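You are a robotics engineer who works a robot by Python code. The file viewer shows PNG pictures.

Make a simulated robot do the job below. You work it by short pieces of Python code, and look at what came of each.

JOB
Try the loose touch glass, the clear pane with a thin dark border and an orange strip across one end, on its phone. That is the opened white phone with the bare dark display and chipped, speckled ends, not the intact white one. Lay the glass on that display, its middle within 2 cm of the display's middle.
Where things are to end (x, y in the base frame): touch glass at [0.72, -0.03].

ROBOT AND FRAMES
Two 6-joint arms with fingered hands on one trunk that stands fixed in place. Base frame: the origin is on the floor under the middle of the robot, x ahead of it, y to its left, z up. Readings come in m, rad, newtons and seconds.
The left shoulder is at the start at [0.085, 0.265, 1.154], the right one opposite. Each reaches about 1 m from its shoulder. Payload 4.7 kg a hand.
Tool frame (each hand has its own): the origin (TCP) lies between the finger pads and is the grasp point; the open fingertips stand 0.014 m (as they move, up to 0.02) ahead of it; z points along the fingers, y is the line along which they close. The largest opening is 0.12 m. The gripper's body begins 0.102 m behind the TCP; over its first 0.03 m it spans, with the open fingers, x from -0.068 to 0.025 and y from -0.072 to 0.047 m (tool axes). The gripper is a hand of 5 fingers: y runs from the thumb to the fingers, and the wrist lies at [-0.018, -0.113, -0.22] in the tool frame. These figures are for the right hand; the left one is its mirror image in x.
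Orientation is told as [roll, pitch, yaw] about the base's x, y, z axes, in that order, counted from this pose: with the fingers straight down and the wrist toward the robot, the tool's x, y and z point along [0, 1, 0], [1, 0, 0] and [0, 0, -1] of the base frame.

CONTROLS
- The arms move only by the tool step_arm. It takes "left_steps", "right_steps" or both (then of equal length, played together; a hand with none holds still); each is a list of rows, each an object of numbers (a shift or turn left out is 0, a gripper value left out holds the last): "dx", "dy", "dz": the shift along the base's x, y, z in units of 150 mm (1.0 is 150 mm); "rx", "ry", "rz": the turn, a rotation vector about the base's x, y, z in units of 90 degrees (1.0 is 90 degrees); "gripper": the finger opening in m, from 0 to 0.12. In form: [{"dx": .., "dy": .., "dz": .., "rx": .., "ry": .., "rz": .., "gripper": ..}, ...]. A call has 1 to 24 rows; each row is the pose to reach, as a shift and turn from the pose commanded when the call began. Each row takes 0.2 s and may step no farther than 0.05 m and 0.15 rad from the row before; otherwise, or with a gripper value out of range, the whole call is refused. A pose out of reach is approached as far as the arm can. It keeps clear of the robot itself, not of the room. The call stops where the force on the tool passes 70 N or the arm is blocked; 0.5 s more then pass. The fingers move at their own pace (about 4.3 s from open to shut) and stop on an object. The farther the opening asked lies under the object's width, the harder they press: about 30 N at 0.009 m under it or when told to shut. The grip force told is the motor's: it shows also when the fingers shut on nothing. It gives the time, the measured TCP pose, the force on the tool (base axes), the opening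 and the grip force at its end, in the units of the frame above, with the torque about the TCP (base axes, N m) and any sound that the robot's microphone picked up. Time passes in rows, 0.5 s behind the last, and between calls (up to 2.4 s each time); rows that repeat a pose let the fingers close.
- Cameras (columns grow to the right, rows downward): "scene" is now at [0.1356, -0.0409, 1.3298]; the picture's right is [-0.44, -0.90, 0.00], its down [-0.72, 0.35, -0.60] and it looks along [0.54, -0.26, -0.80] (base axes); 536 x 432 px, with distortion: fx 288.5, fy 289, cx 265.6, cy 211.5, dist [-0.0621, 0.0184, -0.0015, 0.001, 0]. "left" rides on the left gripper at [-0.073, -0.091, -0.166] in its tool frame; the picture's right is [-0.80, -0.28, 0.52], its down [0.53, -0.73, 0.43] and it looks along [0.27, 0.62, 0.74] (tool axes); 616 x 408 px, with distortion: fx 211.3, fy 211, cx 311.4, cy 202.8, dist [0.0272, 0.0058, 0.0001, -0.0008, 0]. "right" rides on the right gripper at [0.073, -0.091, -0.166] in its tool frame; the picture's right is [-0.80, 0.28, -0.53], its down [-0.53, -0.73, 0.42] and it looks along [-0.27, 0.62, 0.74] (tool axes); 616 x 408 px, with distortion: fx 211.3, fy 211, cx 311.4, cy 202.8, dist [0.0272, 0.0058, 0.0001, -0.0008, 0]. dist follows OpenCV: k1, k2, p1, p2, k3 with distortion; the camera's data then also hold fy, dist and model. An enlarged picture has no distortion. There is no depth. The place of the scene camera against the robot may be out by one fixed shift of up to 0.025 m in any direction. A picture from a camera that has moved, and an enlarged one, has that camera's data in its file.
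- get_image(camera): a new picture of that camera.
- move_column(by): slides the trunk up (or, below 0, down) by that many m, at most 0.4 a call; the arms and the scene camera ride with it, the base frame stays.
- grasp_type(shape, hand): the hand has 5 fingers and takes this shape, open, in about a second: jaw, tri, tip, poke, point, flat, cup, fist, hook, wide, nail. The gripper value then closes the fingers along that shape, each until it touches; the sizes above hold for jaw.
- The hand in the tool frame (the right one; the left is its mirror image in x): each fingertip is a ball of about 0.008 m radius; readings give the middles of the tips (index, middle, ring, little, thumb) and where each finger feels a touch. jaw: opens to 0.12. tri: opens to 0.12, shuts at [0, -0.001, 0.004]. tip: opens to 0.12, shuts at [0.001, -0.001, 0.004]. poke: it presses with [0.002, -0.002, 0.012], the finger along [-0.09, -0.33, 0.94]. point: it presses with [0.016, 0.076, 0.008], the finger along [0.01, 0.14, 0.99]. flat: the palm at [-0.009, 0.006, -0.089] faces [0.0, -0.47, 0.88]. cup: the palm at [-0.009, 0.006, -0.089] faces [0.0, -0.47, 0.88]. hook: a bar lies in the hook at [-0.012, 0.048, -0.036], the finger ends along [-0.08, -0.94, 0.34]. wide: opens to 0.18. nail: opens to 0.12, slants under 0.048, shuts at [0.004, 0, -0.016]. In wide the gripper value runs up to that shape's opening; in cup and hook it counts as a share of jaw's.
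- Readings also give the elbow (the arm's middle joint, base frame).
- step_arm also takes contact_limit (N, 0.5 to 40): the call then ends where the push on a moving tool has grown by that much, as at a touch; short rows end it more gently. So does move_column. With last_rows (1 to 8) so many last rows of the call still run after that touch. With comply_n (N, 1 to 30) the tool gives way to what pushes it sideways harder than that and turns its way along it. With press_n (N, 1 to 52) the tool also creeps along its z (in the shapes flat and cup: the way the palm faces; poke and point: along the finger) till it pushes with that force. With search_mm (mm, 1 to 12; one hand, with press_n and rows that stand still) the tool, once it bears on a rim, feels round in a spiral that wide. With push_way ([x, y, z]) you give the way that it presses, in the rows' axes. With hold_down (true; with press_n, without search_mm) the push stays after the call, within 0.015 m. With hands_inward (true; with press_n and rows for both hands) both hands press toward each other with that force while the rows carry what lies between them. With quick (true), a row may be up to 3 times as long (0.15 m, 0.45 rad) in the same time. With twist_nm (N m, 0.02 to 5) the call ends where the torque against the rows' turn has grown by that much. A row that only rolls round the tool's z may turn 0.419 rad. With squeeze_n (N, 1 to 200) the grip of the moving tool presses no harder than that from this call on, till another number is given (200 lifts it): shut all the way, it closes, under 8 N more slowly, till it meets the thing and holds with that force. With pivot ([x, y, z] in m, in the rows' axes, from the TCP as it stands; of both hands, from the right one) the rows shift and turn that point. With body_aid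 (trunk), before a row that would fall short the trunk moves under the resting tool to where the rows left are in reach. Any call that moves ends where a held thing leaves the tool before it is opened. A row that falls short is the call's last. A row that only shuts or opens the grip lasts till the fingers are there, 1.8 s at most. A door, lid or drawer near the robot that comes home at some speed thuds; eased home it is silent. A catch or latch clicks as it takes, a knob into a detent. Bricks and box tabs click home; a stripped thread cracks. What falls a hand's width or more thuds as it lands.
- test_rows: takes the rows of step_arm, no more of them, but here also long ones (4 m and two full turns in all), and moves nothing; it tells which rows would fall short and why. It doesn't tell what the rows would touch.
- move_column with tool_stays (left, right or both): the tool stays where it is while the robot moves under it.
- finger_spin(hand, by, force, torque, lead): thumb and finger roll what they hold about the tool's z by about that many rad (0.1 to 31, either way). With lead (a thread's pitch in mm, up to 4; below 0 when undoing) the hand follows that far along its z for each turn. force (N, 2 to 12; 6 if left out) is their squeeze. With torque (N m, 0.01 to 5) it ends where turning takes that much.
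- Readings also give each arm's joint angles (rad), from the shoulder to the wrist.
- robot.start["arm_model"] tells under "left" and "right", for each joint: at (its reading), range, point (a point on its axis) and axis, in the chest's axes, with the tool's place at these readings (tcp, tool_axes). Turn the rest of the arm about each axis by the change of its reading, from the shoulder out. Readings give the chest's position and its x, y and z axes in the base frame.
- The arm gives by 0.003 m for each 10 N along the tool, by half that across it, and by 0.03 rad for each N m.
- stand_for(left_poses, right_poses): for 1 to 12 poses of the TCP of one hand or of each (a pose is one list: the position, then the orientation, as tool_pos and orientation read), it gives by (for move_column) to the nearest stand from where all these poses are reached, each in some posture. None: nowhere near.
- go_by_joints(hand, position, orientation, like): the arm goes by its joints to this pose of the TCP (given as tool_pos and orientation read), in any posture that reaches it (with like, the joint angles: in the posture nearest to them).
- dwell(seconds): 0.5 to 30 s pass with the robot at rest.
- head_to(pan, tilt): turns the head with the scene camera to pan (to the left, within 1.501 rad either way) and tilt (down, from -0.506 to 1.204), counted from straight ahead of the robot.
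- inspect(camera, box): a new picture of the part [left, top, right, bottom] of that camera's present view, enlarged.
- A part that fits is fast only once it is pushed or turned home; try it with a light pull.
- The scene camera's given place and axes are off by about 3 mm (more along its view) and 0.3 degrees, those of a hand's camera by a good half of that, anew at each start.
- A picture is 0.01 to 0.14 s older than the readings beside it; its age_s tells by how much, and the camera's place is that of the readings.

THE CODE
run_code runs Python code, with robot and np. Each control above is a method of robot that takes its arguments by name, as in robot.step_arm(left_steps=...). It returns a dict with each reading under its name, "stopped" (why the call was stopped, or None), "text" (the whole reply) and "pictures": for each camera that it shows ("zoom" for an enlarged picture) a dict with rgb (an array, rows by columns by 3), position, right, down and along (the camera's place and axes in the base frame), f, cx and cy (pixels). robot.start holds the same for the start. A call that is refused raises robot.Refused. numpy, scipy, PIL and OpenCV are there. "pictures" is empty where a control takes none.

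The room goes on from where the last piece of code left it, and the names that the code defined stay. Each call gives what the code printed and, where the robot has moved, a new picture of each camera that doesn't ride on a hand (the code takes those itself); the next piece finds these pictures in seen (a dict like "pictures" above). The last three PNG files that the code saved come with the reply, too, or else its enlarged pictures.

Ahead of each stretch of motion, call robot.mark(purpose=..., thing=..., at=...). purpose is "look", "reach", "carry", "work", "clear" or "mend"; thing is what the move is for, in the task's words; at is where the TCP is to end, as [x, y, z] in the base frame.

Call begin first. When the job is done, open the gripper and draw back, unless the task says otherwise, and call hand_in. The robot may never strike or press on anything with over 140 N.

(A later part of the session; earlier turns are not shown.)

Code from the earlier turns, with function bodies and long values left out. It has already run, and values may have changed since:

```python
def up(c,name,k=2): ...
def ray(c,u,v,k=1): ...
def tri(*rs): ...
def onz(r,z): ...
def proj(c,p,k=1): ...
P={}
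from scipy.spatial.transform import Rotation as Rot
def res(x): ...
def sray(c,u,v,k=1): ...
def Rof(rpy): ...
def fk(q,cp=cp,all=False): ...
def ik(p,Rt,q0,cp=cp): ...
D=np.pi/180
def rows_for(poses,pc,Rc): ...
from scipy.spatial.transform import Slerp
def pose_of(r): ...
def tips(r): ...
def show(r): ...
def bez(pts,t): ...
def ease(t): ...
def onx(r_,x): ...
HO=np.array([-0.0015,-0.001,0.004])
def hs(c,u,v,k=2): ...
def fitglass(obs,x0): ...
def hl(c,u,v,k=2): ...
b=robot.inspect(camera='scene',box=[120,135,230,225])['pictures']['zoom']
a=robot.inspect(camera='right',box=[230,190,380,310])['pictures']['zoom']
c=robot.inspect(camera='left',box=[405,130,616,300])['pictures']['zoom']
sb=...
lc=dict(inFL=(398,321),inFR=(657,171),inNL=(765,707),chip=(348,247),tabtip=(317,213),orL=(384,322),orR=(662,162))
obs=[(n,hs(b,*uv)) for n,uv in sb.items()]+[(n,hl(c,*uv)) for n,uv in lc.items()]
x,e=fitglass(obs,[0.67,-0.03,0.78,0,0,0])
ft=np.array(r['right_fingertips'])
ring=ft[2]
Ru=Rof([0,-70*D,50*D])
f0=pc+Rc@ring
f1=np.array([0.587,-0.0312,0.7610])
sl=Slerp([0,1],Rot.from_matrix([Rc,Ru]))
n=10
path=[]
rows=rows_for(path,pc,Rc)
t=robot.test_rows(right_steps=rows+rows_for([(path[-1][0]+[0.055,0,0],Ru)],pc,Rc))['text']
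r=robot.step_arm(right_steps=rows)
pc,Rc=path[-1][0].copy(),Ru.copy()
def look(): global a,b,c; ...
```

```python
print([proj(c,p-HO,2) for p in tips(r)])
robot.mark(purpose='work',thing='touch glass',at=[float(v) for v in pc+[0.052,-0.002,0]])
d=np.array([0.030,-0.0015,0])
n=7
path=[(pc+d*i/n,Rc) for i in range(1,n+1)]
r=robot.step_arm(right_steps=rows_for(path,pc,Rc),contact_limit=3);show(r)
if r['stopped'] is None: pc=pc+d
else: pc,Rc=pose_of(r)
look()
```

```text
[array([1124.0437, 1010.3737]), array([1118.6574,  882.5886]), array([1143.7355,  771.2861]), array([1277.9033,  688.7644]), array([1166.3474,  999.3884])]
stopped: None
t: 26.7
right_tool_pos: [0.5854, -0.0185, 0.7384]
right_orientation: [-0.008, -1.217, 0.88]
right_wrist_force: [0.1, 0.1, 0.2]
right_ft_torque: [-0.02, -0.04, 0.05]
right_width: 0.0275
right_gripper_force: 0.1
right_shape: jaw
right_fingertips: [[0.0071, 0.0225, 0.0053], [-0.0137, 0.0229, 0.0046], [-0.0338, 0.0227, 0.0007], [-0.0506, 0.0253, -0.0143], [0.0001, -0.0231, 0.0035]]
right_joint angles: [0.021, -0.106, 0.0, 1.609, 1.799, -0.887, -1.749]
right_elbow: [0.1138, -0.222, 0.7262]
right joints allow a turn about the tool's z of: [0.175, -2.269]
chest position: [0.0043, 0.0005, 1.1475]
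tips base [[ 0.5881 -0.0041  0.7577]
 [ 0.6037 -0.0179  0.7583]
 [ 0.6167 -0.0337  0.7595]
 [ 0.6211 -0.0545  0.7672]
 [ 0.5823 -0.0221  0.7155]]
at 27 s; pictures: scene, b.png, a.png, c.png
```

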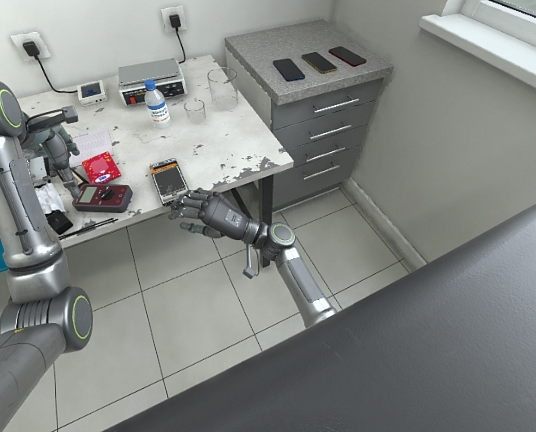

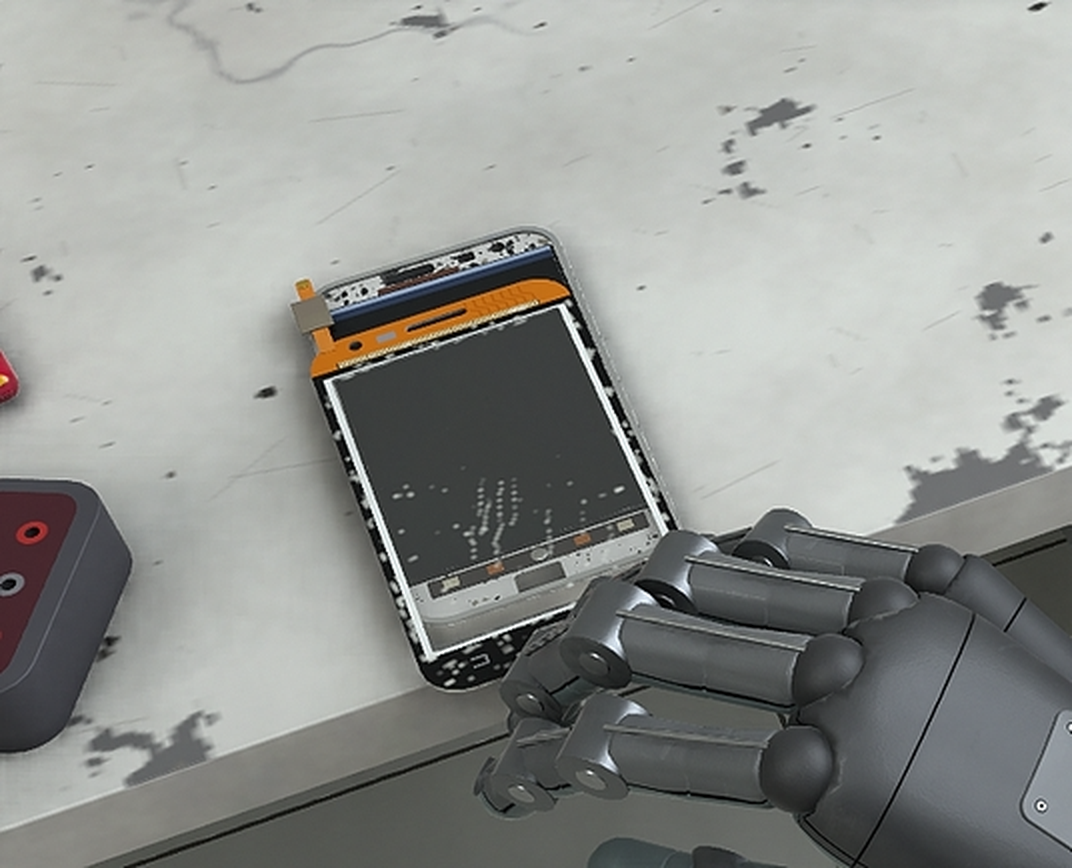

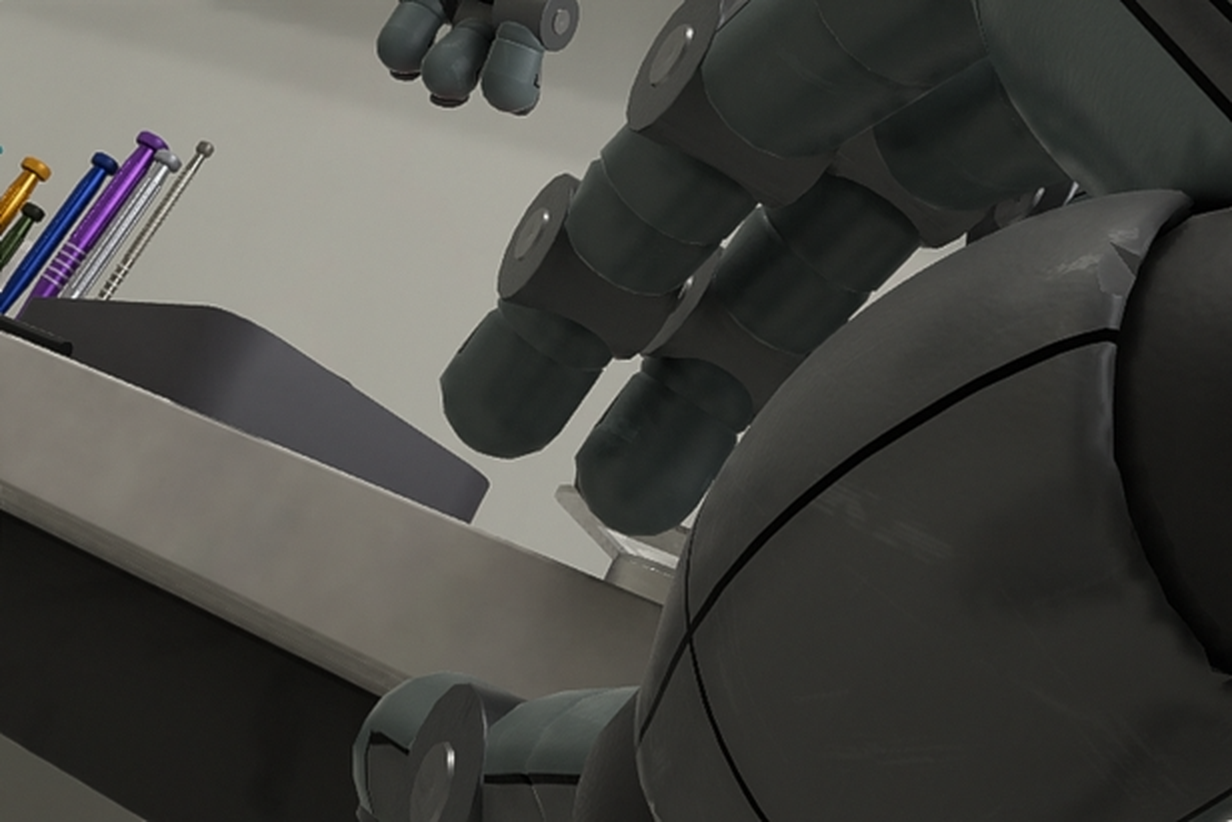

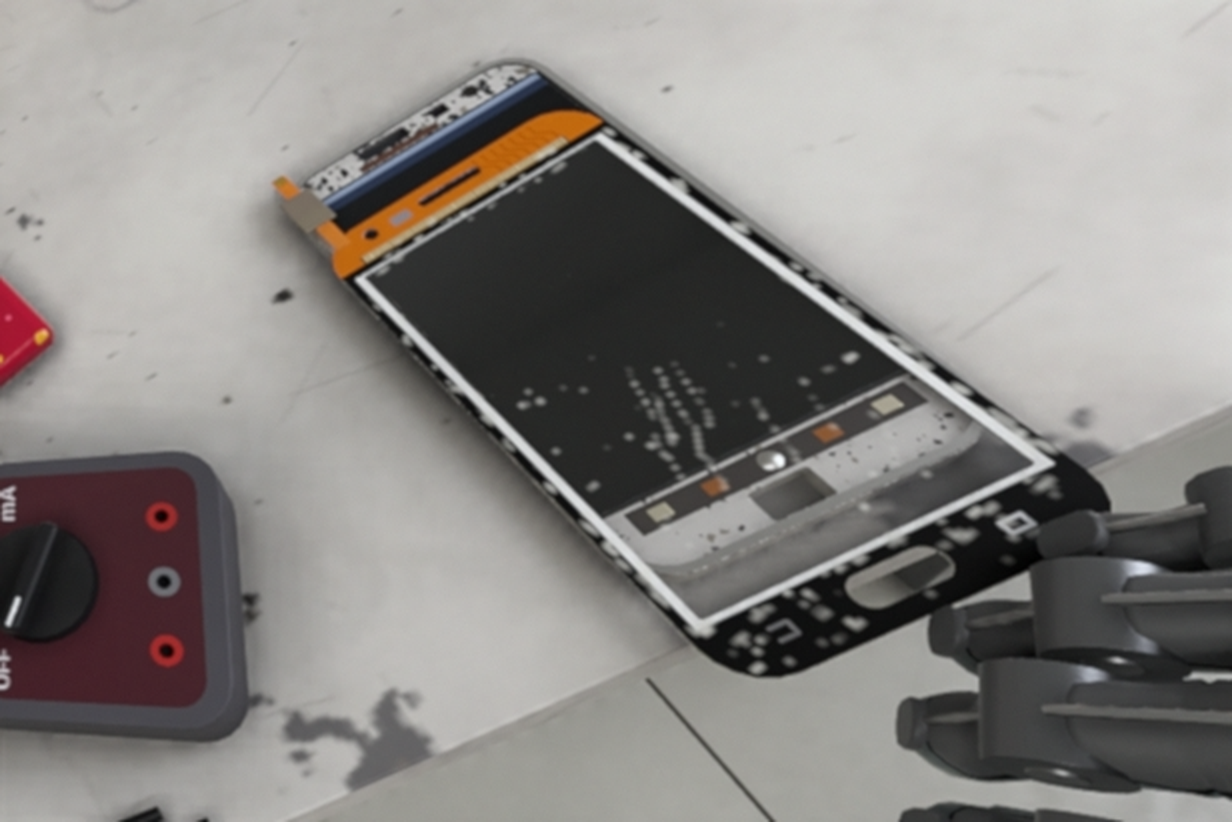

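```python
sb=dict(inFL=(324,378),inFR=(565,303),inNL=(428,659),chip=(311,313),tabtip=(303,281),orL=(312,376),orR=(571,295))
lc=dict(inFL=(354,279),inFR=(601,133),inNL=(698,630),inNR=(1053,464),chip=(309,210),tabtip=(280,179),orL=(341,279),orR=(605,124),home=(900,577))
obs=[(n,hs(b,*uv)) for n,uv in sb.items()]+[(n,hl(c,*uv)) for n,uv in lc.items()]
x,e=fitglass(obs,[0.67,-0.03,0.78,0,0,0]);print(x[:3],x[3:]/D,e)
dmid=np.mean([P[k] for k in ('dNL','dNR','dFL','dFR')],0)+HO;print('display',dmid)
d=np.array([float(np.clip(0.7205-x[0],0,0.026)),0.001,0.001]);print(d)
path=[(pc+d*t,Rc) for t in (0.17,0.36,0.55,0.73,0.87,0.96,1)]
r=robot.step_arm(right_steps=rows_for(path,pc,Rc),contact_limit=3);show(r)
if r['stopped'] is None: pc=pc+d
else: pc,Rc=pose_of(r)
look()
```

```text
[ 0.6945 -0.0274  0.7578] [ 0.2958 -0.1853  0.7513] 0.0015979849923050543
display [ 0.7225 -0.0304  0.7561]
[0.026 0.001 0.001]
stopped: None
t: 28.5
right_tool_pos: [0.612, -0.0161, 0.7399]
right_orientation: [-0.01, -1.217, 0.88]
right_wrist_force: [-0.7, -0.2, -0.4]
right_ft_torque: [-0.05, -0.02, -0.03]
right_width: 0.0275
right_gripper_force: 0.1
right_shape: jaw
right_fingertips: [[0.0071, 0.0225, 0.0053], [-0.0137, 0.0229, 0.0046], [-0.0338, 0.0227, 0.0007], [-0.0506, 0.0253, -0.0143], [0.0001, -0.0231, 0.0035]]
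right_touch: [-, -, [-0.0366, 0.0206, 0.0097], -, -]
right_joint angles: [0.082, -0.089, 0.0, 1.545, 1.827, -0.864, -1.765]
right_elbow: [0.1391, -0.2274, 0.7284]
right joints allow a turn about the tool's z of: [0.175, -2.269]
chest position: [0.0043, 0.0005, 1.1475]
tips base [[ 0.6147 -0.0017  0.7591]
 [ 0.6303 -0.0155  0.7598]
 [ 0.6433 -0.0313  0.7611]
 [ 0.6476 -0.0522  0.7688]
 [ 0.6089 -0.0197  0.717 ]]
at 29 s; pictures: scene, b.png, a.png, c.png
```

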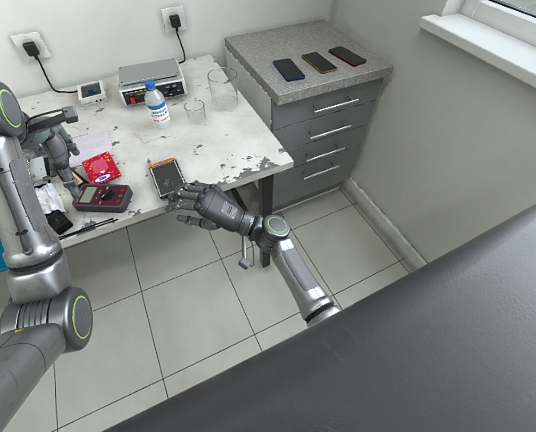

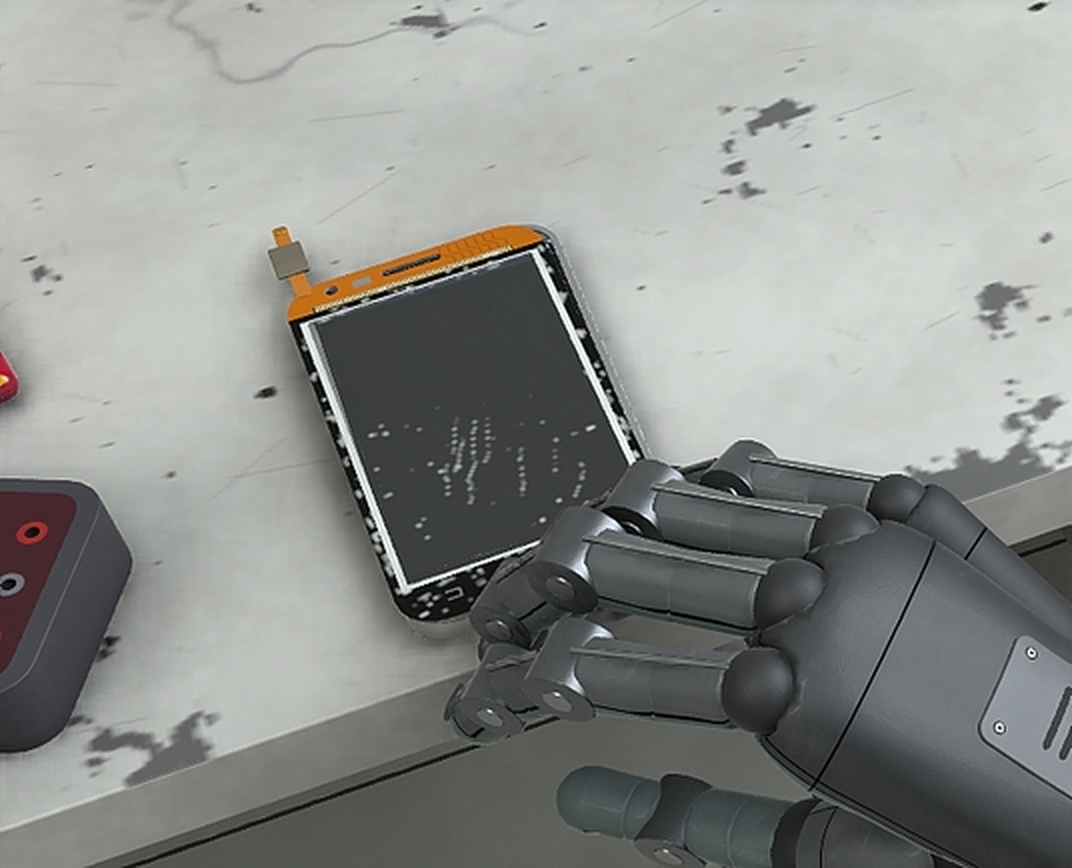

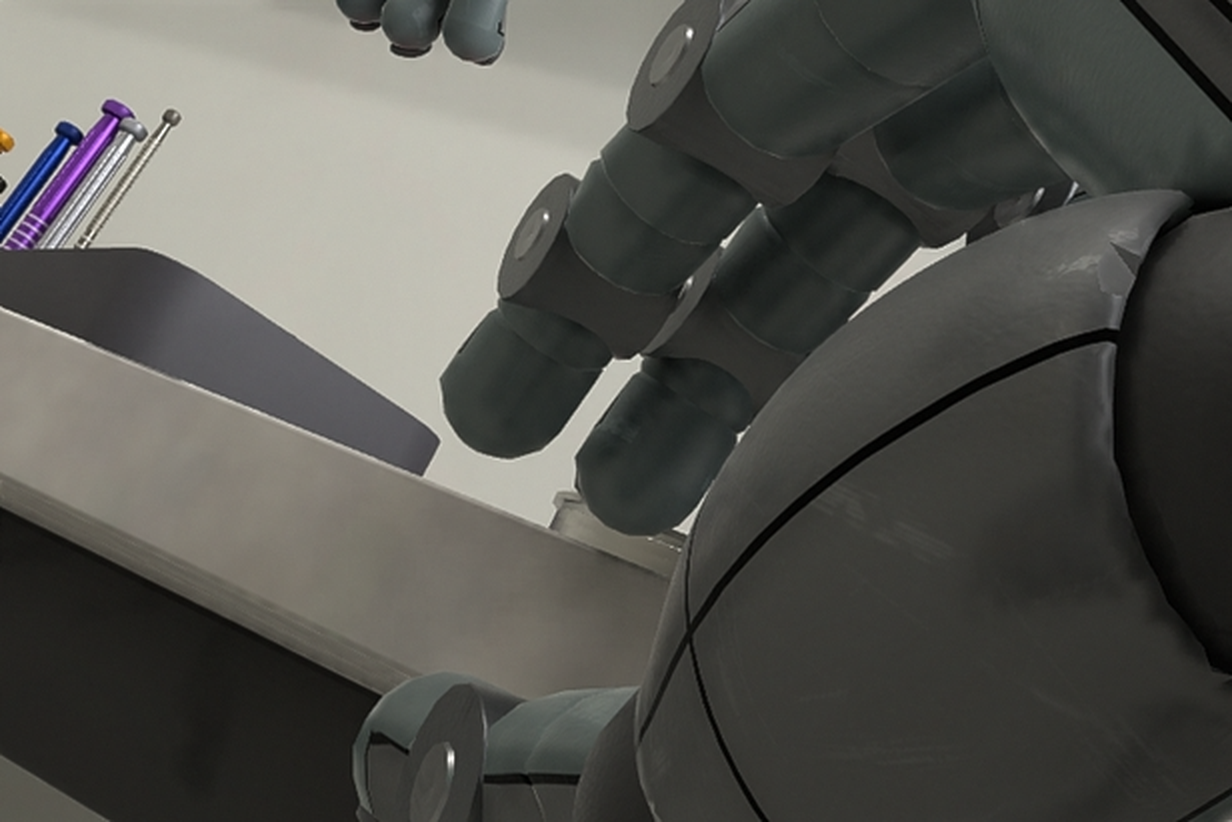

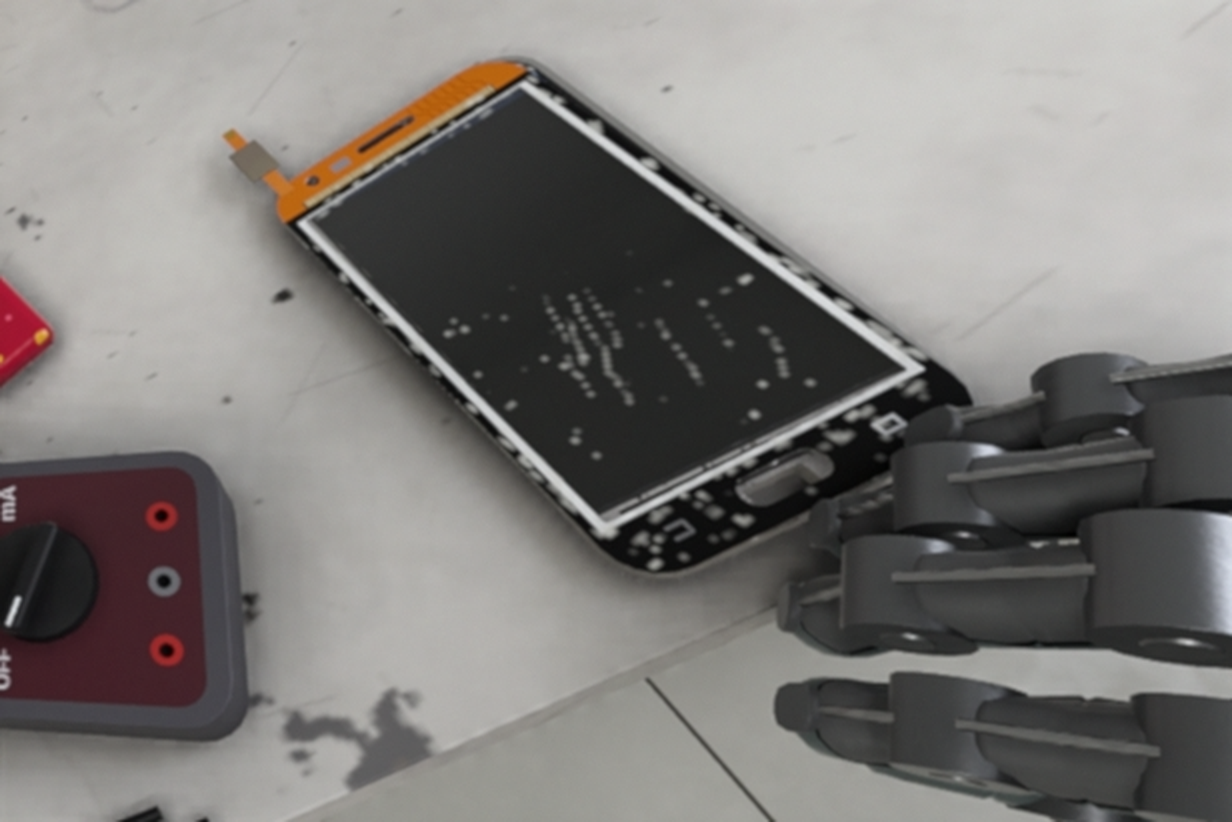

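```python
end=np.array([0.51,-0.19,0.81])
n=11
path=[(bez([pc,pc+[-0.07,-0.01,0.005],end],ease(i/n)),Rc,None if i<3 else 0.08) for i in range(1,n+1)]
rows=rows_for(path,pc,Rc)
t=robot.test_rows(right_steps=rows)['text'];print(t)
if t.startswith('every'):
    robot.mark(purpose='clear',thing='touch glass',at=[float(v) for v in end])
    r=robot.step_arm(right_steps=rows);show(r);pc=end
    b=robot.inspect(camera='scene',box=[120,135,230,225])['pictures']['zoom'];up(b,'b.png')
    c=robot.inspect(camera='left',box=[405,130,616,300])['pictures']['zoom'];up(c,'c.png')
    a=robot.inspect(camera='scene',box=[0,30,320,290])['pictures']['zoom'];up(a,'a.png')
    sb=dict(inFL=(300,322),inFR=(537,249),inNL=(404,592),chip=(287,259),tabtip=(279,228),orL=(288,320),orR=(543,241))
    lc=dict(inFL=(296,223),inFR=(525,82),inNL=(606,535),inNR=(924,369),chip=(254,160),tabtip=(228,132),orL=(284,223),orR=(528,73),home=(785,478))
    obs=[(n,hs(b,*uv)) for n,uv in sb.items()]+[(n,hl(c,*uv)) for n,uv in lc.items()]
    x,e=fitglass(obs,[0.67,-0.03,0.78,0,0,0]);print('pose from pixels before drawing back',x[:3],x[3:]/D,e,x[:3]-dmid)
```

```text
every row is in reach
right fingertips at the last pose, as now bent (base frame): [[0.512, -0.176, 0.828], [0.529, -0.189, 0.829], [0.54, -0.205, 0.831], [0.546, -0.226, 0.838], [0.507, -0.193, 0.786]]
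stopped: None
t: 31.3
right_tool_pos: [0.5112, -0.1893, 0.8097]
right_orientation: [-0.009, -1.218, 0.879]
right_wrist_force: [-0.5, -0.3, -0.9]
right_ft_torque: [-0.03, 0.0, -0.01]
right_width: 0.0803
right_gripper_force: 0.0
right_shape: jaw
right_fingertips: [[0.0068, 0.0489, 0.0049], [-0.0132, 0.048, 0.0049], [-0.0323, 0.0489, -0.0006], [-0.0519, 0.0521, -0.0142], [-0.0003, -0.0488, 0.0041]]
right_joint angles: [-0.143, 0.325, 0.0, 1.939, 2.108, -0.775, -1.574]
right_elbow: [0.038, -0.401, 0.7457]
right joints allow a turn about the tool's z of: [0.698, -2.618]
chest position: [0.0041, -0.001, 1.1482]
tips base [[ 0.5197 -0.1684  0.8539]
 [ 0.5348 -0.1815  0.8531]
 [ 0.5463 -0.1975  0.8559]
 [ 0.5538 -0.2191  0.8637]
 [ 0.5032 -0.1995  0.7625]]
pose from pixels before drawing back [ 0.7218 -0.0271  0.7565] [ 0.6352 -0.581   1.3783] 0.0016630167677521082 [-0.0007  0.0033  0.0005]
at 31 s; pictures: scene, b.png, c.png, a.png
```

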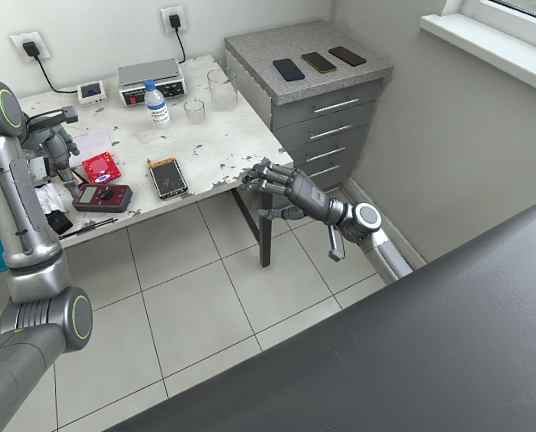

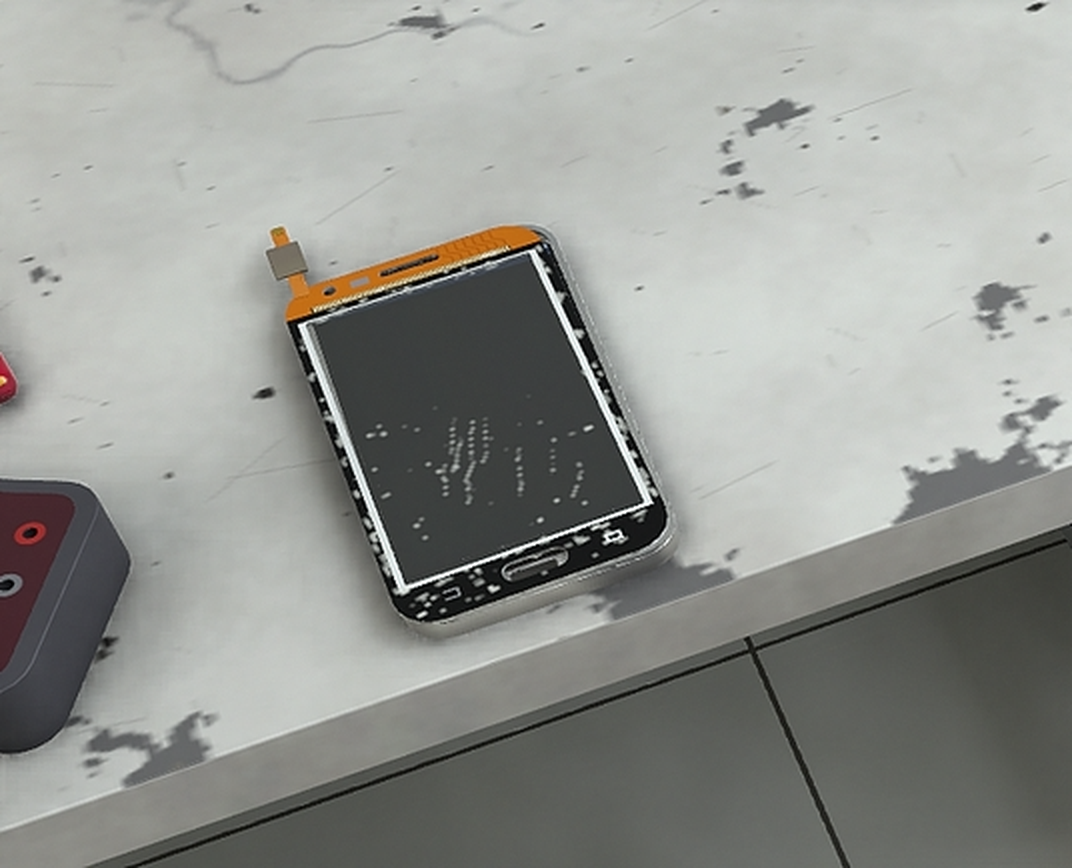

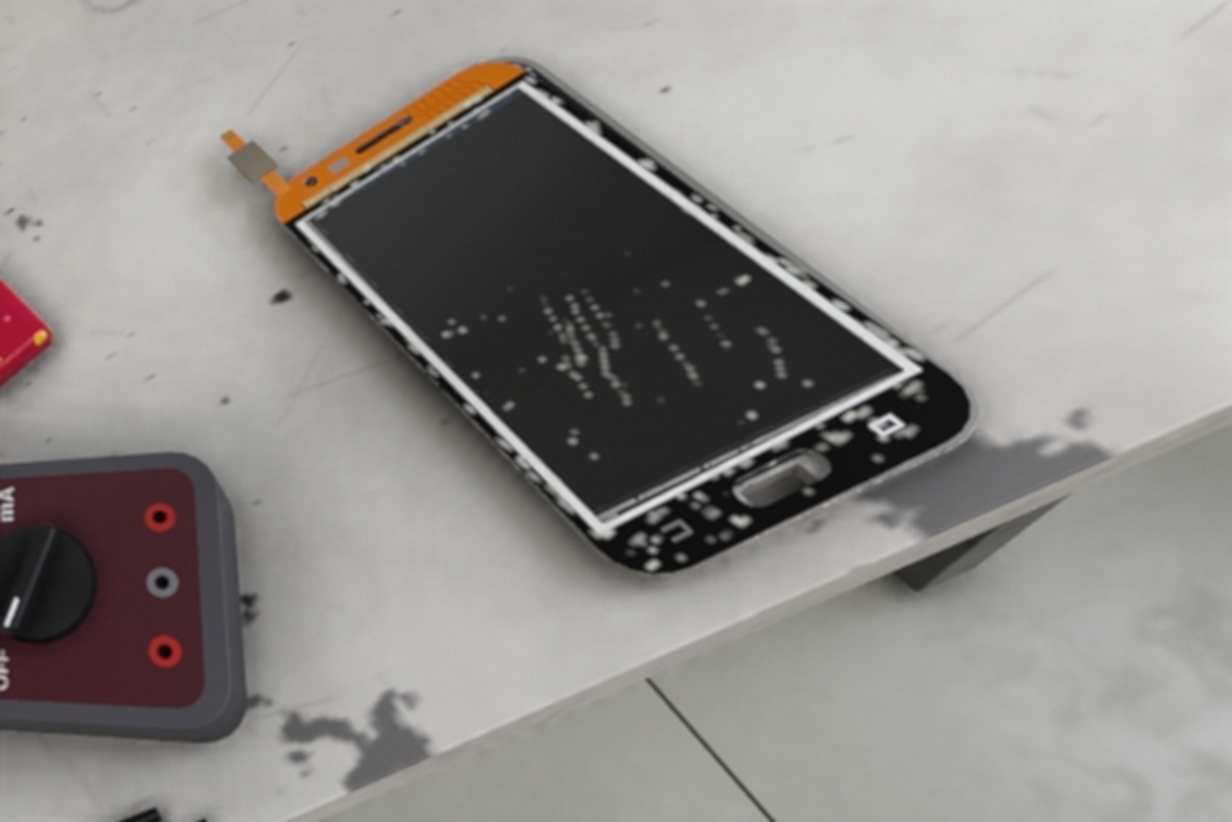

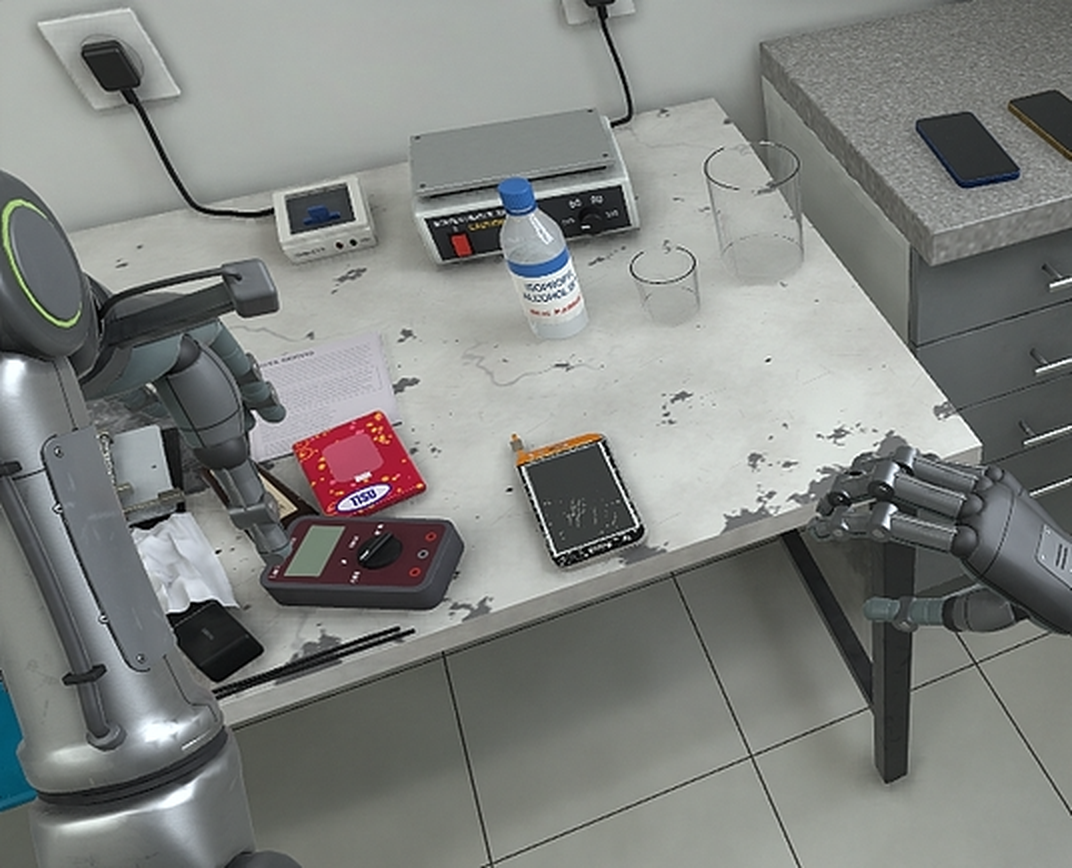

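Request:
hand_in()

```text
Handed in.
```

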